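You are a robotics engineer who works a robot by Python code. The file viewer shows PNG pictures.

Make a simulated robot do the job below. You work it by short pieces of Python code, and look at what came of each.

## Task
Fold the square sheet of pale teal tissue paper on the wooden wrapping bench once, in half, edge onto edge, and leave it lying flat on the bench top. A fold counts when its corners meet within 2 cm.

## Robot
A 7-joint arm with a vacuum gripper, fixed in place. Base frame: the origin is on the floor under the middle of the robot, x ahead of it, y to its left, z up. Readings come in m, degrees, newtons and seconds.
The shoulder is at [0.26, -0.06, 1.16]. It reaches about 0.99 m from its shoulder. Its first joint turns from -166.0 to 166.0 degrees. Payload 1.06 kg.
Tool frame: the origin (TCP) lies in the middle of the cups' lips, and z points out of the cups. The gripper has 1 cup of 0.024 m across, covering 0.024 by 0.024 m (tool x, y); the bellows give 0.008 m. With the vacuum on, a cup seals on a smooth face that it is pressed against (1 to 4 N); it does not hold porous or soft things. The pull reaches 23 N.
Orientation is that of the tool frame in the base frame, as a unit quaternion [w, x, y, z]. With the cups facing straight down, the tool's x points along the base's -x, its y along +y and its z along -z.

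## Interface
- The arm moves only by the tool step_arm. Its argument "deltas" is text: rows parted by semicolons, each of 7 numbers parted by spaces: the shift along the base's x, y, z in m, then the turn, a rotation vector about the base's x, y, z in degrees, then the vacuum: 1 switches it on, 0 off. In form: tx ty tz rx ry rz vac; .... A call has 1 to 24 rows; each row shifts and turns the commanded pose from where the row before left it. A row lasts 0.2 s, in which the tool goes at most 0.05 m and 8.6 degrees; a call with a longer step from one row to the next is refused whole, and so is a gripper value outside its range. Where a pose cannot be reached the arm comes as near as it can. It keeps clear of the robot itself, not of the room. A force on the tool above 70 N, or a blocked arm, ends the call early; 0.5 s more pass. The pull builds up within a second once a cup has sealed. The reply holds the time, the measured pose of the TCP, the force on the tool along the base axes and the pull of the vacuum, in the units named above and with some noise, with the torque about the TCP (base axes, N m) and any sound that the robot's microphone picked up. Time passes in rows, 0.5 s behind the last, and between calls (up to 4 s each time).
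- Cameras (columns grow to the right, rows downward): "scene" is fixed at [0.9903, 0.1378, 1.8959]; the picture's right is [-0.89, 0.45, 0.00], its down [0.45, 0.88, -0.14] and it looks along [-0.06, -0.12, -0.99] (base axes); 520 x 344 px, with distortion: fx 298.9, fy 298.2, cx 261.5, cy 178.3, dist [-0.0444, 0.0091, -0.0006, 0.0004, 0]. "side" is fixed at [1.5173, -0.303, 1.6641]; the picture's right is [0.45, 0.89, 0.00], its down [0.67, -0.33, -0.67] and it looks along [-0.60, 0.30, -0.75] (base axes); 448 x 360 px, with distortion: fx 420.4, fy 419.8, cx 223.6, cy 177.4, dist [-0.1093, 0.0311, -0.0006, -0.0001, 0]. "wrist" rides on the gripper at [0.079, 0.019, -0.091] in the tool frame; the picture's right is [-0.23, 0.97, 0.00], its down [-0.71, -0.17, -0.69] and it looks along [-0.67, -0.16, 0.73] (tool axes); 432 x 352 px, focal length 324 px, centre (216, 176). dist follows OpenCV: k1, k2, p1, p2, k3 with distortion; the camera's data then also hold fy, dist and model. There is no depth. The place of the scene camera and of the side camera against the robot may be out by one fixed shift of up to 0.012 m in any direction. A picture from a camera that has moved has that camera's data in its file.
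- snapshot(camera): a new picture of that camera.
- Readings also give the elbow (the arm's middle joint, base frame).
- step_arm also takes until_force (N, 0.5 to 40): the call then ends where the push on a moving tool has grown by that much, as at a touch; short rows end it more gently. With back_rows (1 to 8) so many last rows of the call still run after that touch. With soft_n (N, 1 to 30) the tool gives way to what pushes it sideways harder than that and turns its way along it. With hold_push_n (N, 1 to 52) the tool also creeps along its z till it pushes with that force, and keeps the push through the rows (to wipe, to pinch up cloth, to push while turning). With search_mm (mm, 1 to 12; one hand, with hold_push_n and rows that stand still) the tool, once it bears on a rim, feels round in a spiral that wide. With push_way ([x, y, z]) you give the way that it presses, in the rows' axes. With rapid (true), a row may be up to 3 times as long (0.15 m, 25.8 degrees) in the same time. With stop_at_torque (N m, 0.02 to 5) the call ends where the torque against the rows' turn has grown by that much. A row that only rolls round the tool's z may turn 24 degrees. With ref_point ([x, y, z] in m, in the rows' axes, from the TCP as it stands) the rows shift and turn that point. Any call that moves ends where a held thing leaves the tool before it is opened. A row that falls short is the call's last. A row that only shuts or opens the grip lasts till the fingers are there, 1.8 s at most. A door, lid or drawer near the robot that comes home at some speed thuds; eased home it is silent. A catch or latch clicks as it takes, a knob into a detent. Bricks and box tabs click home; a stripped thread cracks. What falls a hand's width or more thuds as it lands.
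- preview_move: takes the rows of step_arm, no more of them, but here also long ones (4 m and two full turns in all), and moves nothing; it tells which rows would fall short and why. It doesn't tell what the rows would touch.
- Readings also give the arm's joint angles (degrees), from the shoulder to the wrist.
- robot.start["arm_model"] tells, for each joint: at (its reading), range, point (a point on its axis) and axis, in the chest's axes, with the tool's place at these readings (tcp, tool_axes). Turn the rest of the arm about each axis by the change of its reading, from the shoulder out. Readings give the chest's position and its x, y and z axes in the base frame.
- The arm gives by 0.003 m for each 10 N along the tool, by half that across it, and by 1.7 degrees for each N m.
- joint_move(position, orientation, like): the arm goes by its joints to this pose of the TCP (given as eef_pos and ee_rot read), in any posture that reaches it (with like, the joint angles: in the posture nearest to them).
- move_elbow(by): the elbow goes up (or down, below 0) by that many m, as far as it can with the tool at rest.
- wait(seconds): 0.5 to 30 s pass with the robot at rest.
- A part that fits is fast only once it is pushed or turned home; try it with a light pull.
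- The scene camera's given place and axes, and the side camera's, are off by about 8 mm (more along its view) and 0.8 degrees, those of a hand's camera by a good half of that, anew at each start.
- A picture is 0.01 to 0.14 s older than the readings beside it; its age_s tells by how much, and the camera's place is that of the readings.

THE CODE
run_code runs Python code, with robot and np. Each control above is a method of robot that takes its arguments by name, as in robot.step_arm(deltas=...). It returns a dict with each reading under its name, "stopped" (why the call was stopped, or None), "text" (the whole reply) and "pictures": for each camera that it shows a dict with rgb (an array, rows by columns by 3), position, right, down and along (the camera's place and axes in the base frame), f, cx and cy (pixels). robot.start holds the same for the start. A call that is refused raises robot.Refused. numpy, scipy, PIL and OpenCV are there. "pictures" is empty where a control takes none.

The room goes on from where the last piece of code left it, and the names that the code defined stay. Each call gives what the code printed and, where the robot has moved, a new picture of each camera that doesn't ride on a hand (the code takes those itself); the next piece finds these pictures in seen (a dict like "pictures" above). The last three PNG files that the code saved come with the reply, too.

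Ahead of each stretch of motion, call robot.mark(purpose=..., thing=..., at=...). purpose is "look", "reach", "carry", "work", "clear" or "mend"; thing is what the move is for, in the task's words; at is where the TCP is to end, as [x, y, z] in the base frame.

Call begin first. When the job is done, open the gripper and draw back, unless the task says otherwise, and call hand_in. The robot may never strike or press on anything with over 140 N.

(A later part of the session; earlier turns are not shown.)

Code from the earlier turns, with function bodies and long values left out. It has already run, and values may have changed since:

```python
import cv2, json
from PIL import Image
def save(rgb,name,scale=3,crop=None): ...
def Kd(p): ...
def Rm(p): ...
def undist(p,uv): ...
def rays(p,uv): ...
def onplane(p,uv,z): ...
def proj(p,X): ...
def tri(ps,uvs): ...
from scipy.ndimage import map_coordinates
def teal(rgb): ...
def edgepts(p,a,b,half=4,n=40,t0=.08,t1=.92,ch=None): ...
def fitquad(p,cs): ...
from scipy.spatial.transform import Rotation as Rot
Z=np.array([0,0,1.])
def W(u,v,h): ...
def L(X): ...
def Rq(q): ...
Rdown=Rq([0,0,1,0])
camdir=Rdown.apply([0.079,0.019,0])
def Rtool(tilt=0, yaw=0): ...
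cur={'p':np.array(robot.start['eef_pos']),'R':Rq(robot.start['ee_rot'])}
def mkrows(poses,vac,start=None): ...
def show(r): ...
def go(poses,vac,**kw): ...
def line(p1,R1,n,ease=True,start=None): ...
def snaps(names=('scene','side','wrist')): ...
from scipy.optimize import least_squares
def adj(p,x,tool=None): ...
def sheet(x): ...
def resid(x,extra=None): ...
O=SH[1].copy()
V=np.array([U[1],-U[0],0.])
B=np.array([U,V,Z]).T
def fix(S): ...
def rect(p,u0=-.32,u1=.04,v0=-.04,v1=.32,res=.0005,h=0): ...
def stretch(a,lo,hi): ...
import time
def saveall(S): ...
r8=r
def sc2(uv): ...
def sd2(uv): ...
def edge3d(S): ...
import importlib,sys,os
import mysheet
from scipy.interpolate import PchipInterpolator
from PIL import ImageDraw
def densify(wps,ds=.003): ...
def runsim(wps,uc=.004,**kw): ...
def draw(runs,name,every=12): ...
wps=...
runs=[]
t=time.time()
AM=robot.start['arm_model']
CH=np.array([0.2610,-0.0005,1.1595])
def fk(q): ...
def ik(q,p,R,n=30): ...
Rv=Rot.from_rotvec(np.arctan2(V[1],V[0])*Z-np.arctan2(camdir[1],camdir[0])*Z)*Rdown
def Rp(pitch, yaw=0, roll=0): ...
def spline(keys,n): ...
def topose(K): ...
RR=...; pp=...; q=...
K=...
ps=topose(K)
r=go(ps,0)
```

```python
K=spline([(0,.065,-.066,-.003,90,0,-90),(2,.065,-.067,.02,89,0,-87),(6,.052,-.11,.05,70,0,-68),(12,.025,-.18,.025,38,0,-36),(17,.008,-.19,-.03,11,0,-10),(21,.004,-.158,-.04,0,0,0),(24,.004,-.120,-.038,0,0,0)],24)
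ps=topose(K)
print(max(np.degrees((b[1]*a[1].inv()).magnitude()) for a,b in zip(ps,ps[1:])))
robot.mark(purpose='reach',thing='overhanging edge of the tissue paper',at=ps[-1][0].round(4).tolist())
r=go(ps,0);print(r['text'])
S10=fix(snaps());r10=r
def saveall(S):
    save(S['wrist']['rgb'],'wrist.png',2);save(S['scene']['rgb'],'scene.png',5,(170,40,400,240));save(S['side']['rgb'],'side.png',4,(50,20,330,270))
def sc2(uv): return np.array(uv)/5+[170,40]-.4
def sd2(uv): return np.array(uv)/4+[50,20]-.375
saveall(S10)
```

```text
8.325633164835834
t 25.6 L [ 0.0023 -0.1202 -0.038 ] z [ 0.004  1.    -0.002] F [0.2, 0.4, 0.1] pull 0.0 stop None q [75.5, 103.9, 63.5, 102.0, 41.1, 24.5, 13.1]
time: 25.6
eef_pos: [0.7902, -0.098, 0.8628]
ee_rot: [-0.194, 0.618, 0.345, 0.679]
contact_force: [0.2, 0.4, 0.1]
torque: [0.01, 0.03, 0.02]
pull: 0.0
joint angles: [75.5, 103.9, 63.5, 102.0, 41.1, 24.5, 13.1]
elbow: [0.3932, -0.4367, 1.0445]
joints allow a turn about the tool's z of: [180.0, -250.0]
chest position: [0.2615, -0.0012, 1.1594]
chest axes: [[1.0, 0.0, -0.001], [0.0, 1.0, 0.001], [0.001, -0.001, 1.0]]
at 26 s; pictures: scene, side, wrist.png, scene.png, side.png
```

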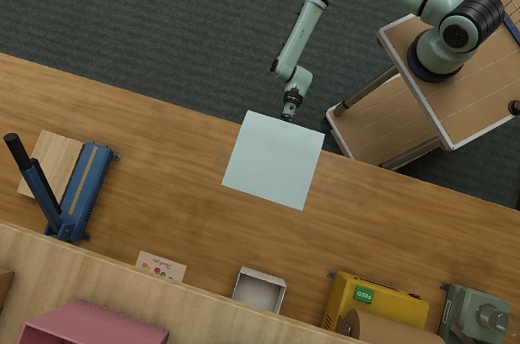

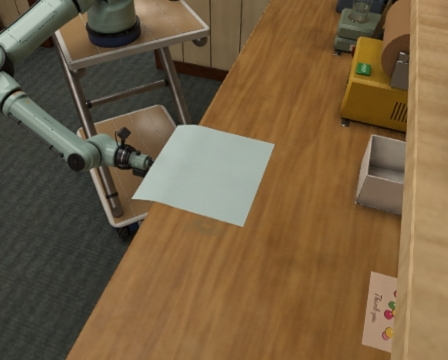

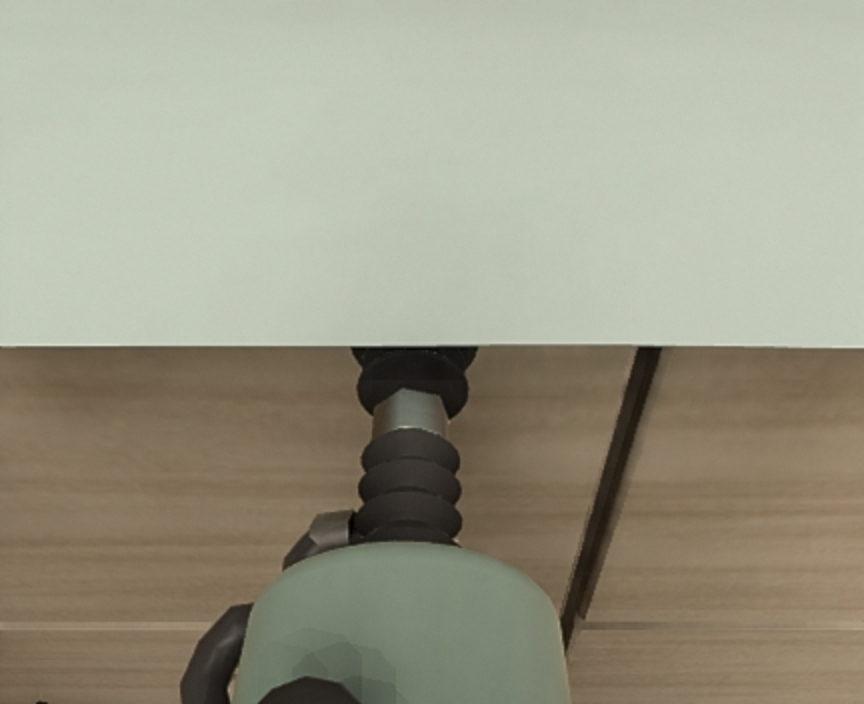

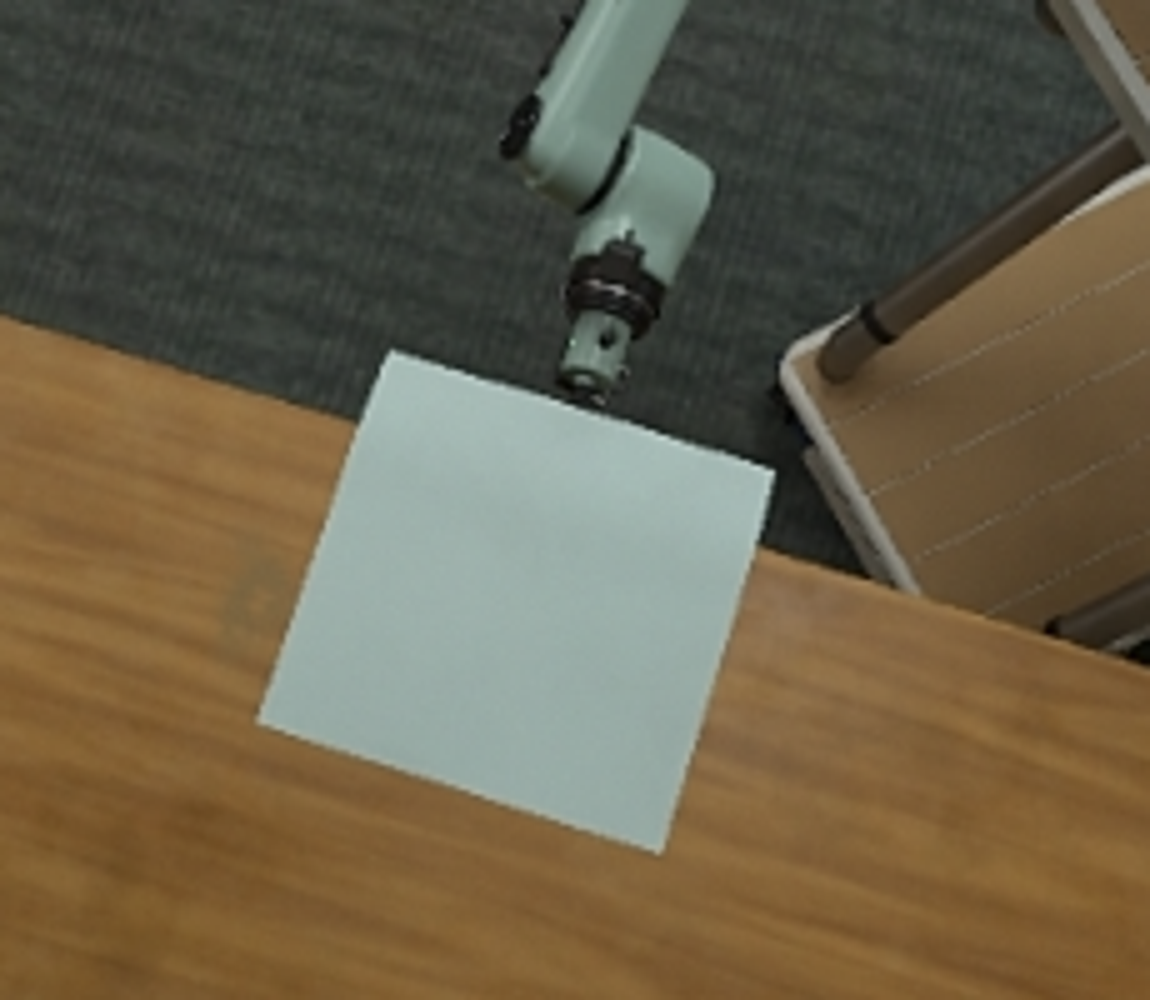

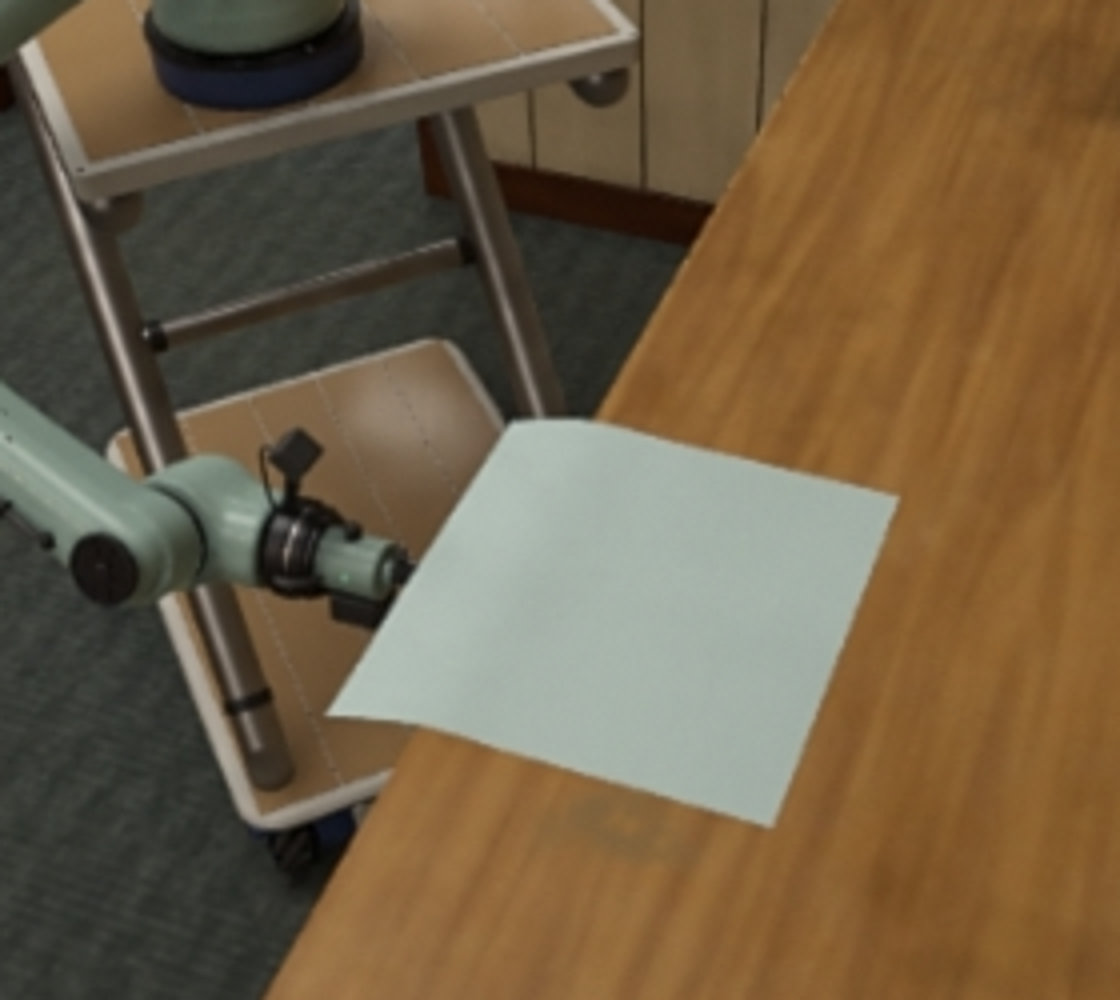

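```python
def corners(S,d):
    out={}
    for nm,(a,b) in d.items():
        X,rr=tri([S['scene'],S['side']],[sc2(a),sd2(b)]);print(nm,L(X).round(4),np.round(rr,4));out[nm]=L(X)
    return out
corners(S10,{'A':((390,350),(327,714)),'B':((775,471),(512,423)),'C':((662,854),(899,496)),'D':((257,720),(773,828))})
K=spline([(0,.0045,-.120,-.038,0,0,0),(3,.005,-.117,-.003,0,0,0),(6,.005,-.108,.035,3,0,0),(10,.005,-.084,.074,10,0,0)],10)
ps=topose(K)
robot.mark(purpose='work',thing='fold the tissue paper in half',at=W(.005,.10,.003).round(4).tolist())
r=go(ps,0)
S11=fix(snaps());r11=r
saveall(S11)
```

```text
A [-0.135  -0.1457 -0.0174] [0.0005 0.0005]
B [ 0.1454 -0.1441 -0.0205] [0.0005 0.0005]
C [ 0.1438  0.1333 -0.0023] [0.0002 0.0002]
D [-0.1377  0.1306 -0.0014] [0.0013 0.0013]
t 28.3 L [ 0.0041 -0.0837  0.0721] z [ 0.005  0.984 -0.176] F [0.5, -0.2, -0.7] pull 0.1 stop None q [71.0, 88.2, 71.6, 110.6, 52.0, 9.2, 18.5]
at 28 s; pictures: scene, side, wrist.png, scene.png, side.png
```

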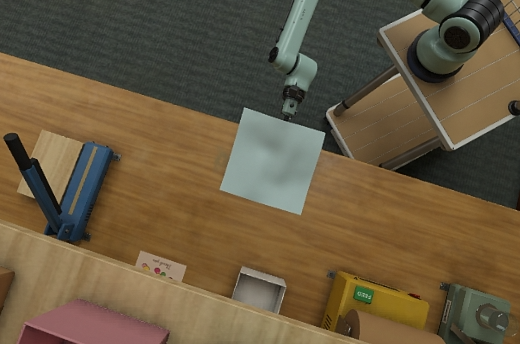

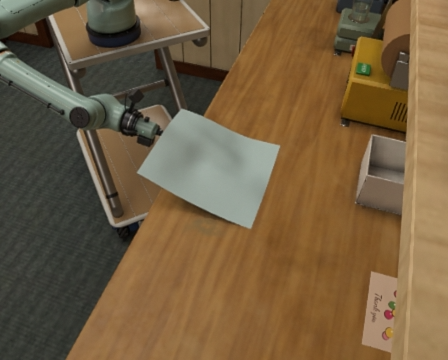

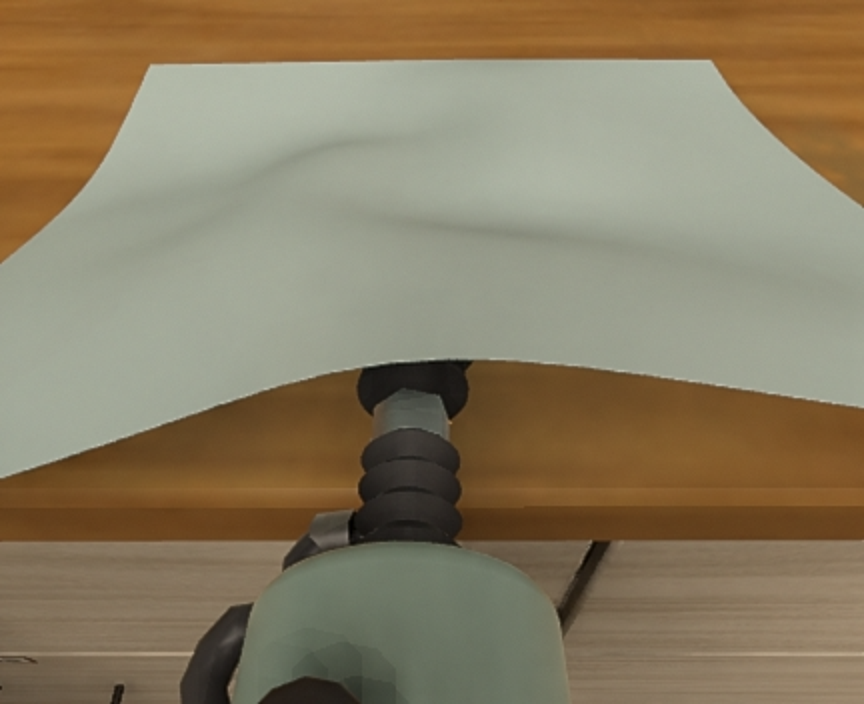

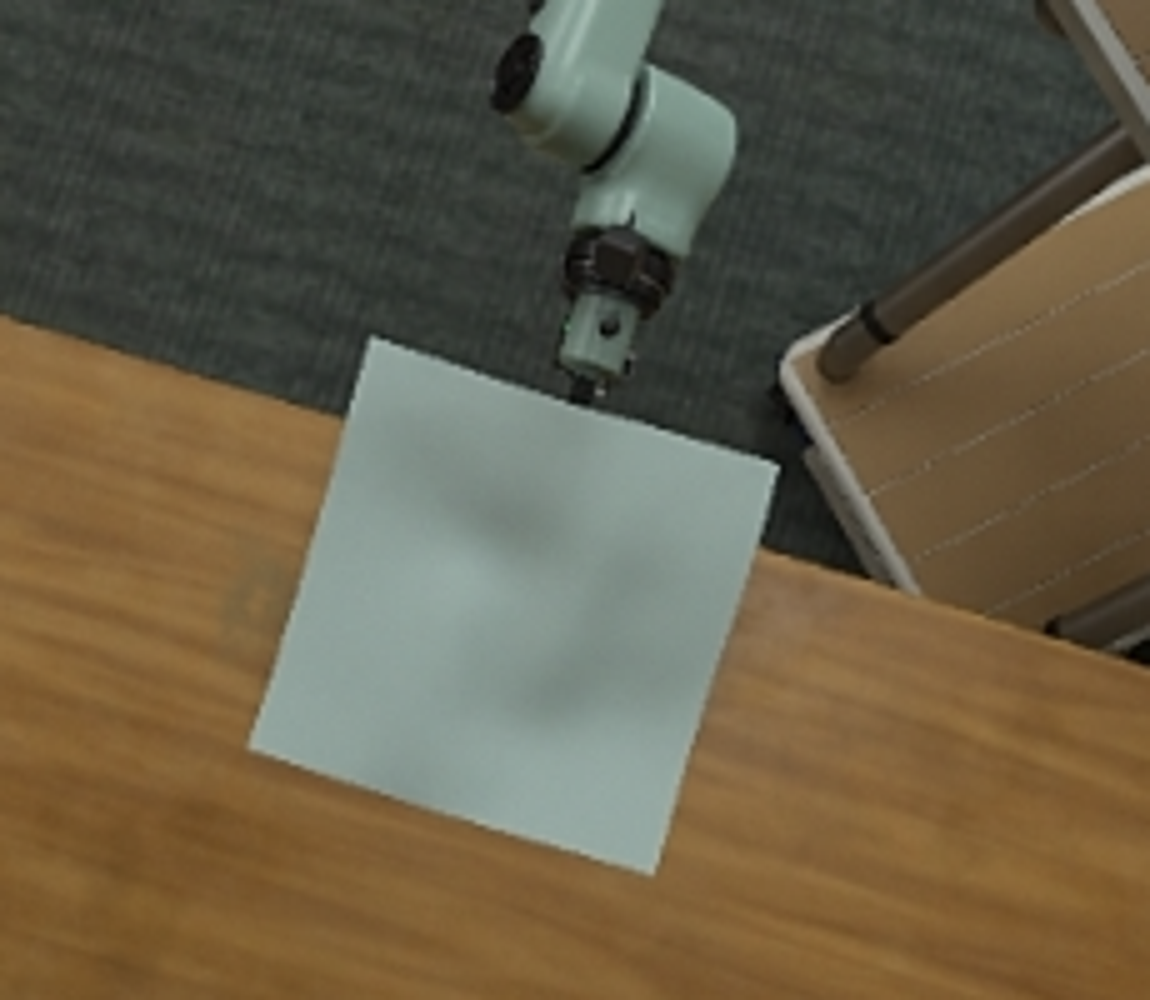

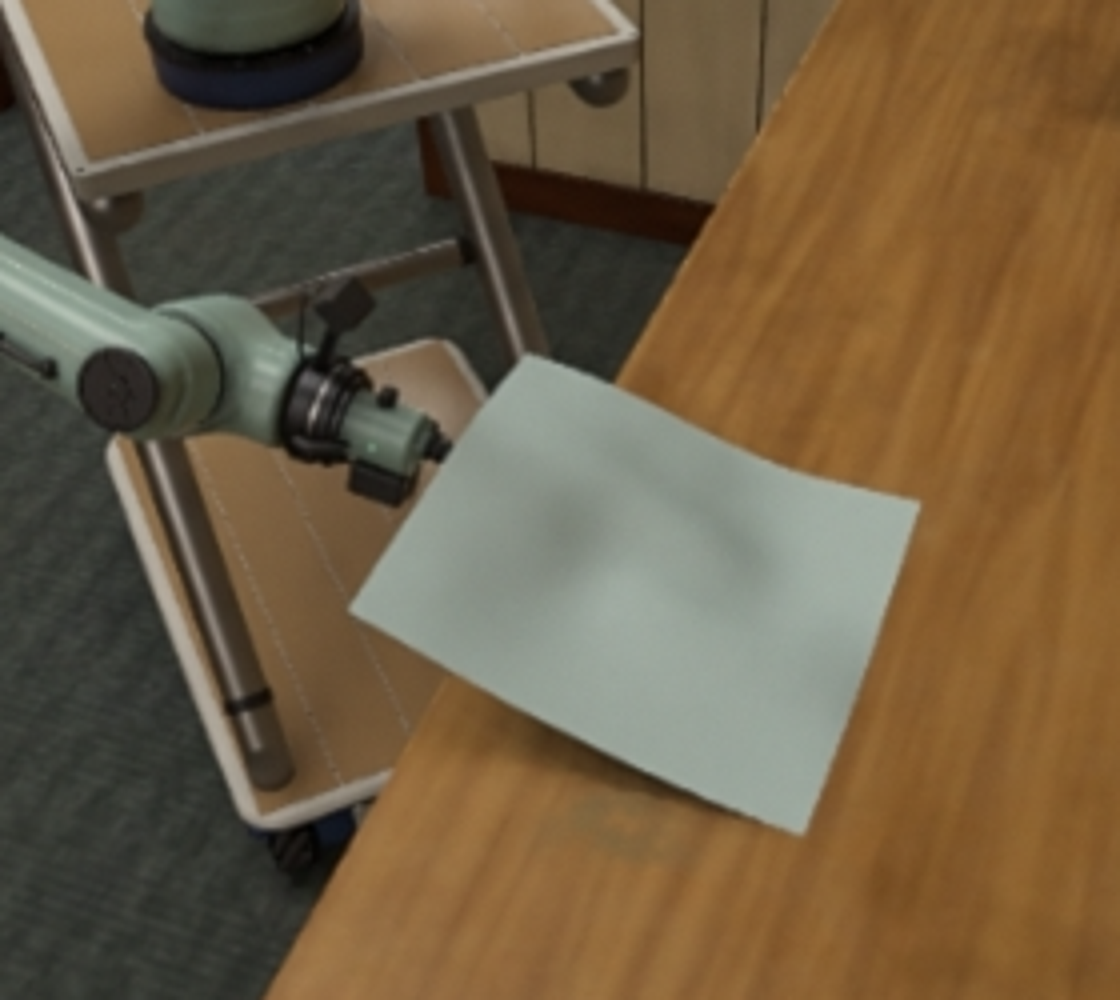

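```python
corners(S11,{'A':((372,336),(349,610)),'B':((780,465),(526,353)),'C':((654,876),(920,502)),'D':((248,747),(805,836))})
S12=fix(snaps())
for c in S12: print(c,np.abs(np.asarray(S12[c]['rgb'],float)-np.asarray(S11[c]['rgb'],float)).mean())
saveall(S12)
```

```text
A [-0.1325 -0.1169  0.0825] [0.0009 0.0009]
B [ 0.1386 -0.1253  0.052 ] [0.0001 0.0001]
C [ 0.1429  0.1482 -0.0023] [0.0003 0.0003]
D [-0.1376  0.1493 -0.0007] [0.001 0.001]
scene 1.0063208109719737
side 0.9342468584656085
wrist 6.834205773007857
at 29 s; pictures: wrist.png, scene.png, side.png
```

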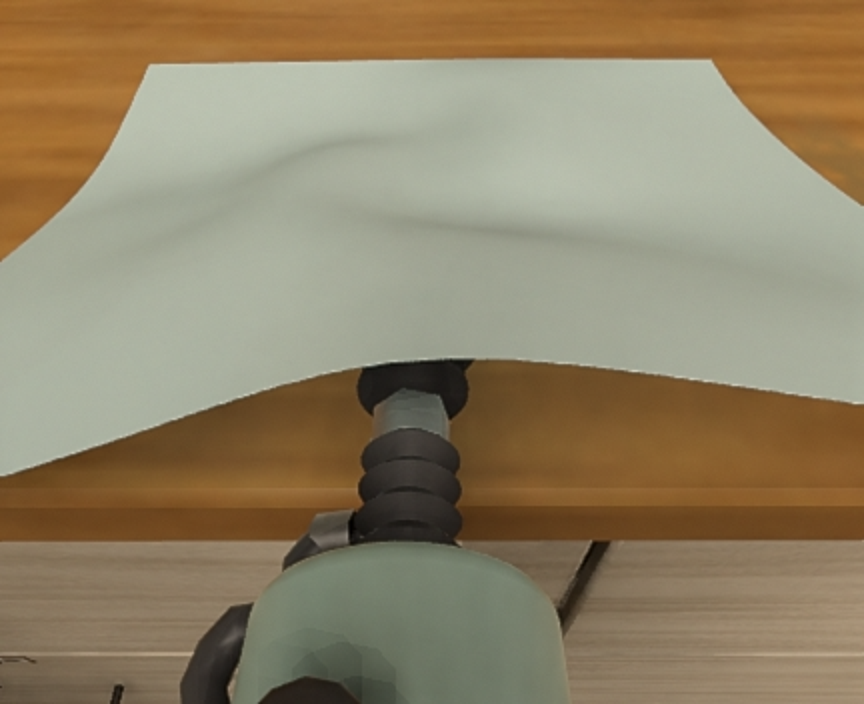

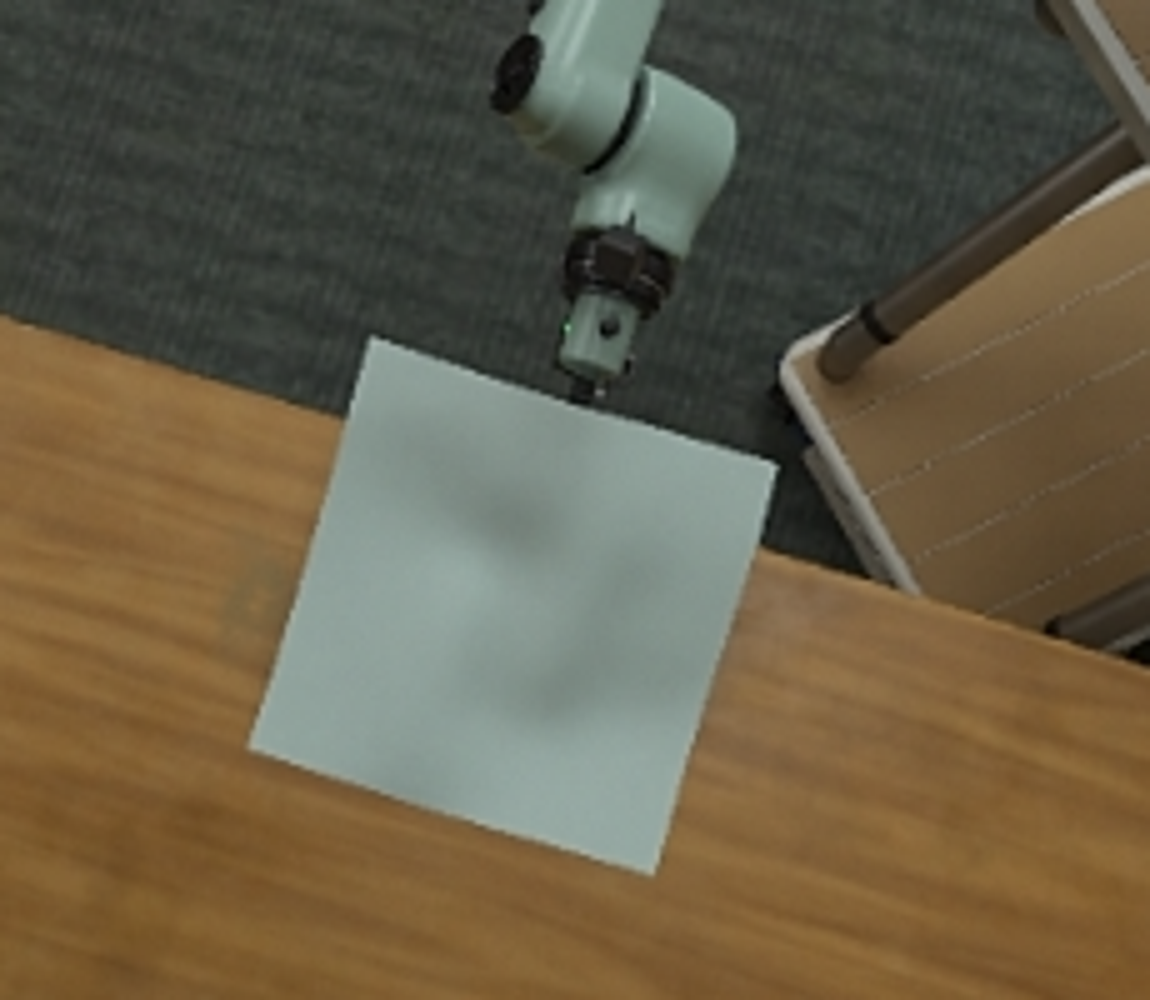

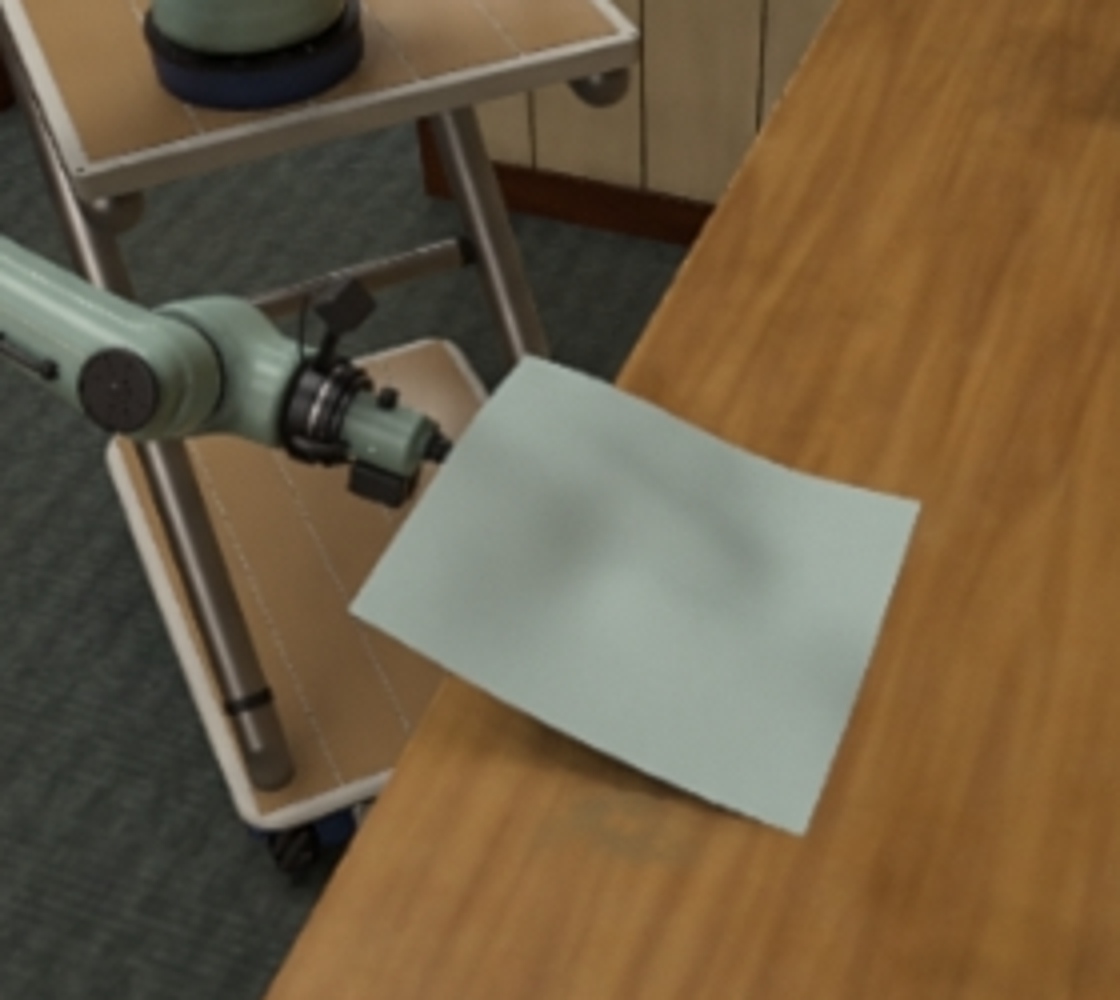

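```python
src=open('mysheet.py').read()
src=src.replace("alt=False,ve=-.082,side=.28):","alt=False,ve=-.082,side=.28,ks=3000.,kd=2.,law='sin'):\n        s.law=law")
src=src.replace("if alt and (i+j)%2:","if (alt==1 and (i+j)%2) or alt==2 or (alt==3 and (i+j)%2==0):")
src=src.replace("le>1.1*d,2.,1.","le>1.1*d,kd,1.").replace("s.ks=3000.","s.ks=ks")
src=src.replace("((s.kb*(th-s.th0))[:,None,None]*G)","((s.kb*(np.sin(th-s.th0) if s.law=='sin' else th-s.th0))[:,None,None]*G)")
src=src.replace("E+=.5*(s.kb*(th-s.th0)**2).sum()","E+=(s.kb*(1-np.cos(th-s.th0))).sum() if s.law=='sin' else .5*(s.kb*(th-s.th0)**2).sum()")
open('mysheet.py','w').write(src);importlib.reload(mysheet)
realK=np.vstack([[.003,-.12,-.038,0,0,0],spline([(0,.0035,-.120,-.038,0,0,0),(3,.004,-.117,-.004,0,0,0),(6,.004,-.108,.033,3,0,0),(10,.004,-.0837,.072,10,0,0)],36)])
def replay(**kw):
    s=mysheet.Sheet(**kw)
    for i in range(10): s.step(mysheet.pose(0,-.3,-.1,0))
    d=s.X[[0,s.N],2].copy()
    for k in realK: s.step(mysheet.pose(*k[:4]),outer=2,inner=5)
    for i in range(3): s.step(mysheet.pose(*k[:4]),outer=2,inner=5)
    return s,d
print('real  droop -.017 -.020  A(-.117,.0825) B(-.125,.052) D .149 C .148')
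t=time.time()
for N,ell in((6,.06),(8,.065),(8,.075),(10,.068)):
  for alt in(0,1):
    s,d=replay(N=N,ell=ell,alt=alt,mub=.4,muf=1.2);n=N+1
    print(N,ell,alt,d.round(3),s.X[[0,N//2,N],1:].round(3).tolist(),s.X[[n*N,n*n-1],1].round(3),round(time.time()-t))
```

```text
Traceback (most recent call last):
  File "code25", line 8, in <module>
    open('mysheet.py','w').write(src);importlib.reload(mysheet)
                                      ~~~~~~~~~~~~~~~~^^^^^^^^^
ImportError: module mysheet not in sys.modules
at 29 s; pictures: none, as the robot has not moved
```

```python
import types
def loadmodel(src):
    m=types.ModuleType('mysheet');exec(src,m.__dict__);return m
mysheet=loadmodel(src)
realK=np.vstack([[.003,-.12,-.038,0,0,0],spline([(0,.0035,-.120,-.038,0,0,0),(3,.004,-.117,-.004,0,0,0),(6,.004,-.108,.033,3,0,0),(10,.004,-.0837,.072,10,0,0)],36)])
def replay(**kw):
    s=mysheet.Sheet(**kw)
    for i in range(10): s.step(mysheet.pose(0,-.3,-.1,0))
    d=s.X[[0,s.N],2].copy()
    for k in realK: s.step(mysheet.pose(*k[:4]),outer=2,inner=5)
    for i in range(3): s.step(mysheet.pose(*k[:4]),outer=2,inner=5)
    return s,d
print('real  droop -.017 -.020  A(-.117,.0825) B(-.125,.052) D .149 C .148')
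t=time.time()
for N,ell in((6,.06),(8,.065),(8,.075),(10,.068)):
  for alt in(0,1):
    s,d=replay(N=N,ell=ell,alt=alt,mub=.4,muf=1.2);n=N+1
    print(N,ell,alt,d.round(3),s.X[[0,N//2,N],1:].round(3).tolist(),s.X[[n*N,n*n-1],1].round(3),round(time.time()-t))
```

```text
real  droop -.017 -.020  A(-.117,.0825) B(-.125,.052) D .149 C .148
6 0.06 0 [-0.019 -0.024] [[-0.12, 0.087], [-0.1, 0.107], [-0.115, 0.095]] [0.131 0.134] 3
6 0.06 1 [-0.021 -0.021] [[-0.107, 0.102], [-0.096, 0.109], [-0.108, 0.102]] [0.132 0.132] 6
8 0.065 0 [-0.024 -0.031] [[-0.116, 0.09], [-0.1, 0.107], [-0.108, 0.103]] [0.131 0.135] 11
8 0.065 1 [-0.027 -0.027] [[-0.109, 0.101], [-0.097, 0.109], [-0.109, 0.101]] [0.132 0.132] 16
8 0.075 0 [-0.017 -0.022] [[-0.111, 0.095], [-0.098, 0.109], [-0.101, 0.11]] [0.131 0.134] 20
8 0.075 1 [-0.02 -0.02] [[-0.108, 0.101], [-0.098, 0.109], [-0.108, 0.101]] [0.133 0.133] 24
10 0.068 0 [-0.016 -0.021] [[-0.111, 0.096], [-0.098, 0.108], [-0.104, 0.107]] [0.131 0.134] 31
10 0.068 1 [-0.019 -0.019] [[-0.108, 0.101], [-0.098, 0.108], [-0.108, 0.101]] [0.132 0.132] 39
at 29 s; pictures: none, as the robot has not moved
```

```python
from scipy.ndimage import distance_transform_edt, label as cclabel
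def mask(p,seed,up=4):
    a=cv2.resize(np.asarray(p['rgb']).astype(np.float32),None,fx=up,fy=up,interpolation=cv2.INTER_CUBIC)
    sx,sy=int(seed[0]*up),int(seed[1]*up)
    m=(a[...,2]>105)&(a[...,1]>=a[...,0]-8)
    m=cv2.morphologyEx(m.astype(np.uint8),cv2.MORPH_OPEN,np.ones((5,5),np.uint8))
    lb,n=cclabel(m);m=lb==lb[sy,sx]
    return (distance_transform_edt(~m)-distance_transform_edt(m))/up
def sdfat(D,px,up=4):
    q=(px+.5)*up-.5;return map_coordinates(D,[q[:,1],q[:,0]],order=1,mode='nearest')
def WL(X): return O+np.asarray(X)@B.T
def fitedge(S,Ds,a,b,n=14,use=('scene','side','wrist'),length=.2806,init=None,ws=1.):
    X0=np.linspace(a,b,n+1) if init is None else init
    def f(x):
        X=x.reshape(-1,3);res=[(X[0]-a)/.001,(X[-1]-b)/.001,(np.linalg.norm(np.diff(X,axis=0),axis=1)-length/n)/.0005,ws*np.diff(X,2,axis=0).ravel()/.004]
        for c in use:
            px=proj(S[c],WL(X));p0=proj(S[c],WL(X0));hh,ww=np.asarray(S[c]['rgb']).shape[:2]
            ok=(p0[:,0]>15)&(p0[:,0]<ww-15)&(p0[:,1]>5)&(p0[:,1]<hh-5)
            res.append(sdfat(Ds[c],px)*ok/(1.2 if c=='wrist' else .4))
        return np.concatenate(res)
    so=least_squares(f,X0.ravel(),diff_step=None,x_scale=.01,loss='soft_l1');return so.x.reshape(-1,3)
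Ds={'scene':mask(S12['scene'],(275,165)),'side':mask(S12['side'],(210,170)),'wrist':mask(S12['wrist'],(216,80))}
cA,cB,cC,cD=np.array([[-0.1325,-0.1169,0.0825],[0.1386,-0.1253,0.052],[0.1429,0.1482,-0.001],[-0.1376,0.1493,-0.001]])
for nm,a,b in(('AD',cA,cD),('BC',cB,cC),('AB',cA,cB),('DC',cD,cC)):
    X=fitedge(S12,Ds,a,b);print(nm);print((X.T*1000).round(0).astype(int))
a_=np.asarray(S12['side']['rgb']);save(stretch(a_,115,195),'a.png',7,(125,95,295,240))
a_=np.asarray(S12['scene']['rgb']);save(stretch(a_,115,195),'b.png',9,(210,100,335,222))
a_=np.asarray(S12['wrist']['rgb']);save(stretch(a_,130,205),'c.png',3)
```

```text
AD
[[-132 -134 -134 -135 -135 -136 -136 -136 -136 -136 -136 -137 -137 -137
  -136]
 [-117  -98  -80  -62  -43  -25   -6   13   31   51   70   89  109  128
   148]
 [  83   75   67   60   52   44   37   31   24   18   13    9    5    2
    -1]]
BC
[[ 138  138  140  141  140  140  141  141  141  142  141  142  142  143
   142]
 [-125 -105  -86  -66  -47  -28  -10    9   29   48   68   88  108  128
   148]
 [  52   49   44   38   32   26   19   12    7    3   -1   -2   -3   -3
    -1]]
AB
[[-126 -107  -88  -70  -50  -30   -9   12   34   48   68   85  101  116
   131]
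 [-117 -113 -108 -103  -97  -91  -90  -89  -91  -95  -97 -105 -112 -119
  -124]
 [  83   90   98  108  120  132  132  131  128  114  107   96   83   70
    57]]
DC
[[-136 -117  -97  -77  -57  -37  -17    3   23   43   63   83  103  123
   143]
 [ 148  149  149  150  150  150  150  150  150  149  149  149  148  148
   147]
 [  -1   -1   -1   -1   -1   -1   -1   -1   -1   -1   -1   -1   -1   -1
    -2]]
at 29 s; pictures: a.png, b.png, c.png
```

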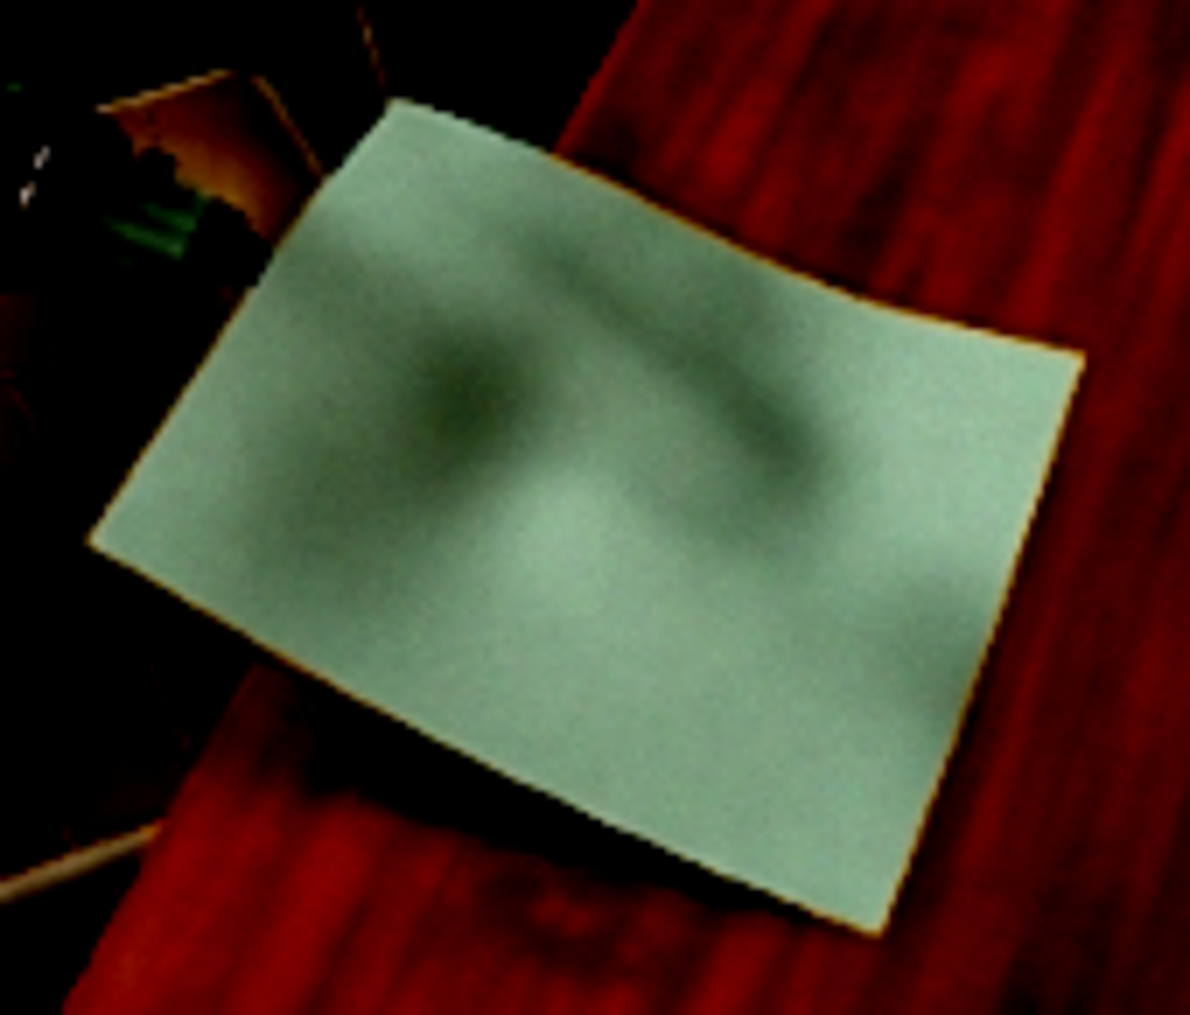

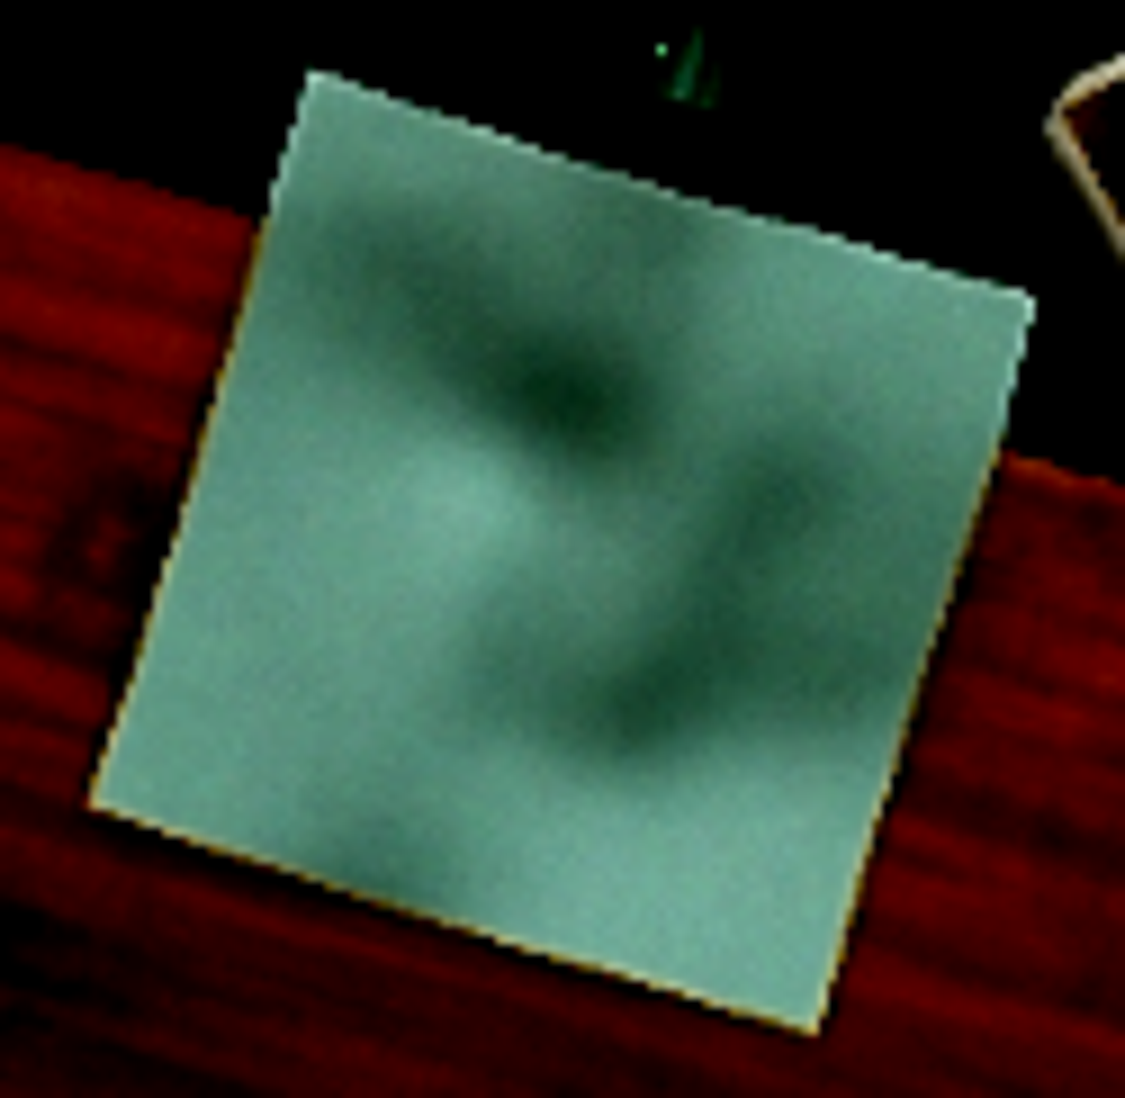

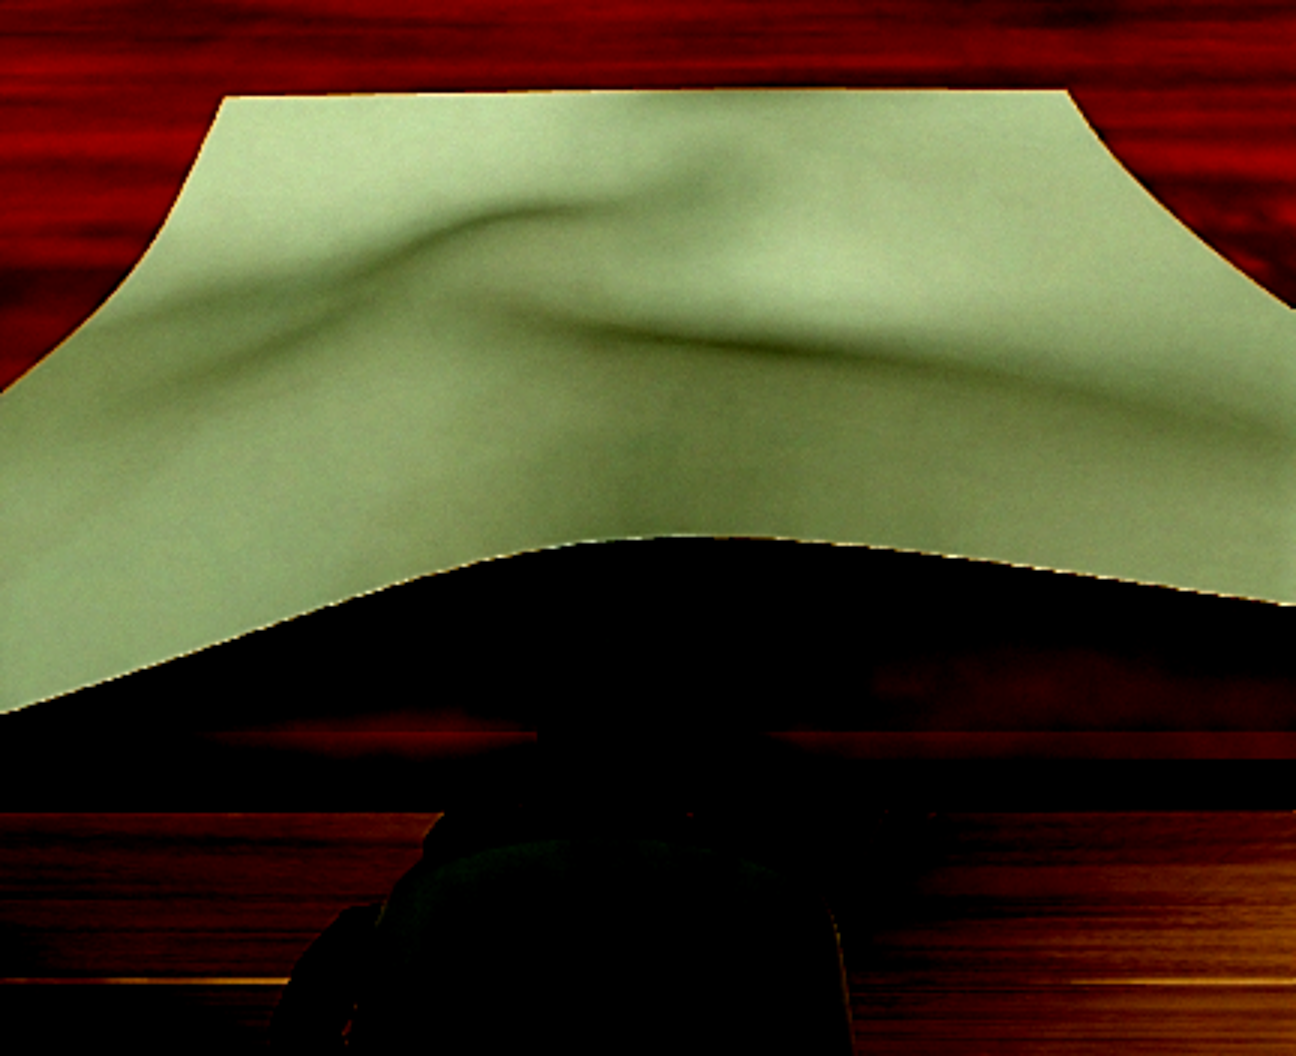

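```python
print('real  droop -.017 -.020  A(-.117,.0825) B(-.125,.052) D .149 C .148')
t=time.time()
for N,ell in((8,.075),(8,.06)):
  for ks in(3,30,300):
    for mub in (.1,.4):
      s,d=replay(N=N,ell=ell,alt=2,mub=mub,muf=1.2,ks=ks);n=N+1
      print(N,ell,ks,mub,d.round(3),s.X[[0,N//2,N],1:].round(3).tolist(),s.X[[n*N,n*n-1],1].round(3),round(time.time()-t))
```

```text
real  droop -.017 -.020  A(-.117,.0825) B(-.125,.052) D .149 C .148
8 0.075 3 0.1 [-0.022 -0.017] [[-0.114, 0.083], [-0.099, 0.106], [-0.123, 0.067]] [0.141 0.136] 6
8 0.075 3 0.4 [-0.022 -0.017] [[-0.116, 0.088], [-0.098, 0.107], [-0.123, 0.073]] [0.133 0.132] 10
8 0.075 30 0.1 [-0.022 -0.017] [[-0.111, 0.098], [-0.1, 0.106], [-0.12, 0.082]] [0.138 0.133] 14
8 0.075 30 0.4 [-0.022 -0.017] [[-0.113, 0.097], [-0.1, 0.107], [-0.119, 0.086]] [0.134 0.131] 19
8 0.075 300 0.1 [-0.022 -0.017] [[-0.104, 0.108], [-0.1, 0.107], [-0.116, 0.089]] [0.137 0.132] 24
8 0.075 300 0.4 [-0.022 -0.017] [[-0.105, 0.107], [-0.099, 0.108], [-0.114, 0.093]] [0.134 0.131] 28
8 0.06 3 0.1 [-0.038 -0.029] [[-0.126, 0.066], [-0.099, 0.104], [-0.129, 0.06]] [0.138 0.134] 34
8 0.06 3 0.4 [-0.038 -0.029] [[-0.125, 0.073], [-0.097, 0.105], [-0.127, 0.066]] [0.133 0.132] 39
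8 0.06 30 0.1 [-0.037 -0.029] [[-0.119, 0.089], [-0.101, 0.106], [-0.122, 0.081]] [0.135 0.131] 44
8 0.06 30 0.4 [-0.037 -0.029] [[-0.122, 0.086], [-0.102, 0.105], [-0.122, 0.083]] [0.134 0.131] 49
8 0.06 300 0.1 [-0.037 -0.029] [[-0.106, 0.105], [-0.097, 0.108], [-0.116, 0.092]] [0.133 0.128] 55
8 0.06 300 0.4 [-0.037 -0.029] [[-0.11, 0.101], [-0.099, 0.108], [-0.114, 0.093]] [0.133 0.131] 60
at 29 s; pictures: none, as the robot has not moved
```

```python
src2=src.replace("((s.kb*(np.sin(th-s.th0) if s.law=='sin' else th-s.th0))[:,None,None]*G)","((s.kb*s.mom(th-s.th0))[:,None,None]*G)")
src2=src2.replace("E+=(s.kb*(1-np.cos(th-s.th0))).sum() if s.law=='sin' else .5*(s.kb*(th-s.th0)**2).sum()","E+=(s.kb*s.en(th-s.th0)).sum()")
src2=src2.replace("s.kb[:,None,None,None,None]*G","(s.kb*s.stf(th-s.th0))[:,None,None,None,None]*G")
src2=src2.replace("    def mid(s)","""    def mom(s,t): return np.sin(t) if s.law=='sin' else t if s.law=='lin' else .02*t+t**3/.06
    def en(s,t): return 1-np.cos(t) if s.law=='sin' else t*t/2 if s.law=='lin' else .01*t*t+t**4/.24
    def stf(s,t): return 1+0*t if s.law!='cub' else .05+3*t*t/.06
    def mid(s)""")
mysheet=loadmodel(src2)
print('real  droop -.017 -.020  A(-.117,.0825) B(-.125,.052) D .149 C .148')
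t=time.time()
for kw in [dict(N=8,ell=.075,kd=.1,alt=2),dict(N=8,ell=.075,kd=.1,alt=1),dict(N=8,ell=.075,kd=.5,alt=1),dict(N=8,ell=.075,law='cub',alt=2),dict(N=8,ell=.075,law='cub',alt=1),dict(N=8,ell=.09,yld=.12,alt=2),dict(N=8,ell=.09,yld=.12,alt=1),dict(N=6,ell=.065,alt=2),dict(N=6,ell=.065,alt=3),dict(N=12,ell=.065,alt=2)]:
  for ks in(20,300):
      s,d=replay(mub=.3,muf=1.2,ks=ks,**kw);N=s.N;n=N+1
      print(kw,ks,d.round(3),s.X[[0,N//2,N],1:].round(3).tolist(),s.X[[n*N,n*n-1],1].round(3),round(time.time()-t))
```

```text
real  droop -.017 -.020  A(-.117,.0825) B(-.125,.052) D .149 C .148
{'N': 8, 'ell': 0.075, 'kd': 0.1, 'alt': 2} 20 [-0.043 -0.015] [[-0.121, -0.014], [-0.107, 0.098], [-0.143, 0.054]] [0.141 0.123] 6
{'N': 8, 'ell': 0.075, 'kd': 0.1, 'alt': 2} 300 [-0.043 -0.015] [[-0.122, -0.011], [-0.108, 0.098], [-0.143, 0.059]] [0.141 0.12 ] 10
{'N': 8, 'ell': 0.075, 'kd': 0.1, 'alt': 1} 20 [-0.039 -0.039] [[-0.134, -0.007], [-0.103, 0.105], [-0.134, -0.007]] [0.134 0.134] 15
{'N': 8, 'ell': 0.075, 'kd': 0.1, 'alt': 1} 300 [-0.038 -0.038] [[-0.12, -0.011], [-0.101, 0.106], [-0.141, 0.049]] [0.138 0.131] 20
{'N': 8, 'ell': 0.075, 'kd': 0.5, 'alt': 1} 20 [-0.025 -0.025] [[-0.128, 0.078], [-0.1, 0.106], [-0.128, 0.077]] [0.133 0.133] 25
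{'N': 8, 'ell': 0.075, 'kd': 0.5, 'alt': 1} 300 [-0.024 -0.024] [[-0.117, 0.093], [-0.099, 0.108], [-0.117, 0.093]] [0.133 0.133] 29
{'N': 8, 'ell': 0.075, 'law': 'cub', 'alt': 2} 20 [-0.039 -0.022] [[-0.128, 0.076], [-0.103, 0.104], [-0.127, 0.074]] [0.136 0.13 ] 34
{'N': 8, 'ell': 0.075, 'law': 'cub', 'alt': 2} 300 [-0.038 -0.023] [[-0.109, 0.105], [-0.099, 0.108], [-0.119, 0.087]] [0.136 0.13 ] 39
{'N': 8, 'ell': 0.075, 'law': 'cub', 'alt': 1} 20 [-0.034 -0.034] [[-0.125, 0.082], [-0.1, 0.107], [-0.125, 0.082]] [0.132 0.132] 44
{'N': 8, 'ell': 0.075, 'law': 'cub', 'alt': 1} 300 [-0.031 -0.031] [[-0.114, 0.097], [-0.098, 0.109], [-0.113, 0.097]] [0.132 0.132] 49
{'N': 8, 'ell': 0.09, 'yld': 0.12, 'alt': 2} 20 [-0.014 -0.01 ] [[-0.111, 0.096], [-0.1, 0.107], [-0.116, 0.088]] [0.134 0.132] 52
{'N': 8, 'ell': 0.09, 'yld': 0.12, 'alt': 2} 300 [-0.014 -0.01 ] [[-0.106, 0.104], [-0.1, 0.107], [-0.112, 0.095]] [0.134 0.132] 56
{'N': 8, 'ell': 0.09, 'yld': 0.12, 'alt': 1} 20 [-0.013 -0.013] [[-0.115, 0.092], [-0.1, 0.107], [-0.115, 0.091]] [0.133 0.133] 60
{'N': 8, 'ell': 0.09, 'yld': 0.12, 'alt': 1} 300 [-0.013 -0.013] [[-0.109, 0.099], [-0.099, 0.107], [-0.109, 0.099]] [0.133 0.133] 64
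{'N': 6, 'ell': 0.065, 'alt': 2} 20 [-0.02  -0.016] [[-0.119, 0.089], [-0.1, 0.107], [-0.121, 0.082]] [0.134 0.131] 66
{'N': 6, 'ell': 0.065, 'alt': 2} 300 [-0.02  -0.016] [[-0.113, 0.097], [-0.1, 0.107], [-0.119, 0.088]] [0.134 0.131] 69
{'N': 6, 'ell': 0.065, 'alt': 3} 20 [-0.018 -0.018] [[-0.121, 0.085], [-0.099, 0.107], [-0.121, 0.085]] [0.132 0.132] 71
{'N': 6, 'ell': 0.065, 'alt': 3} 300 [-0.018 -0.018] [[-0.121, 0.087], [-0.101, 0.106], [-0.121, 0.087]] [0.133 0.133] 75
{'N': 12, 'ell': 0.065, 'alt': 2} 20 [-0.027 -0.019] [[-0.12, 0.087], [-0.101, 0.106], [-0.121, 0.082]] [0.133 0.131] 97
{'N': 12, 'ell': 0.065, 'alt': 2} 300 [-0.027 -0.019] [[-0.108, 0.104], [-0.099, 0.108], [-0.114, 0.093]] [0.133 0.131] 118
at 29 s; pictures: none, as the robot has not moved
```

```python
K=spline([(0,.005,-.084,.074,10,0,0),(2,.005,-.064,.099,12,0,0),(4,.005,-.038,.122,15,0,0)],4)
r=go(topose(K),0)
S13=fix(snaps());r13=r
saveall(S13)
```

```text
t 30.4 L [ 0.003  -0.0358  0.1204] z [ 0.008  0.966 -0.259] F [0.2, 0.6, -0.4] pull 0.0 stop None q [63.8, 79.0, 73.8, 108.5, 57.4, 4.6, 24.2]
at 30 s; pictures: scene, side, wrist.png, scene.png, side.png
```

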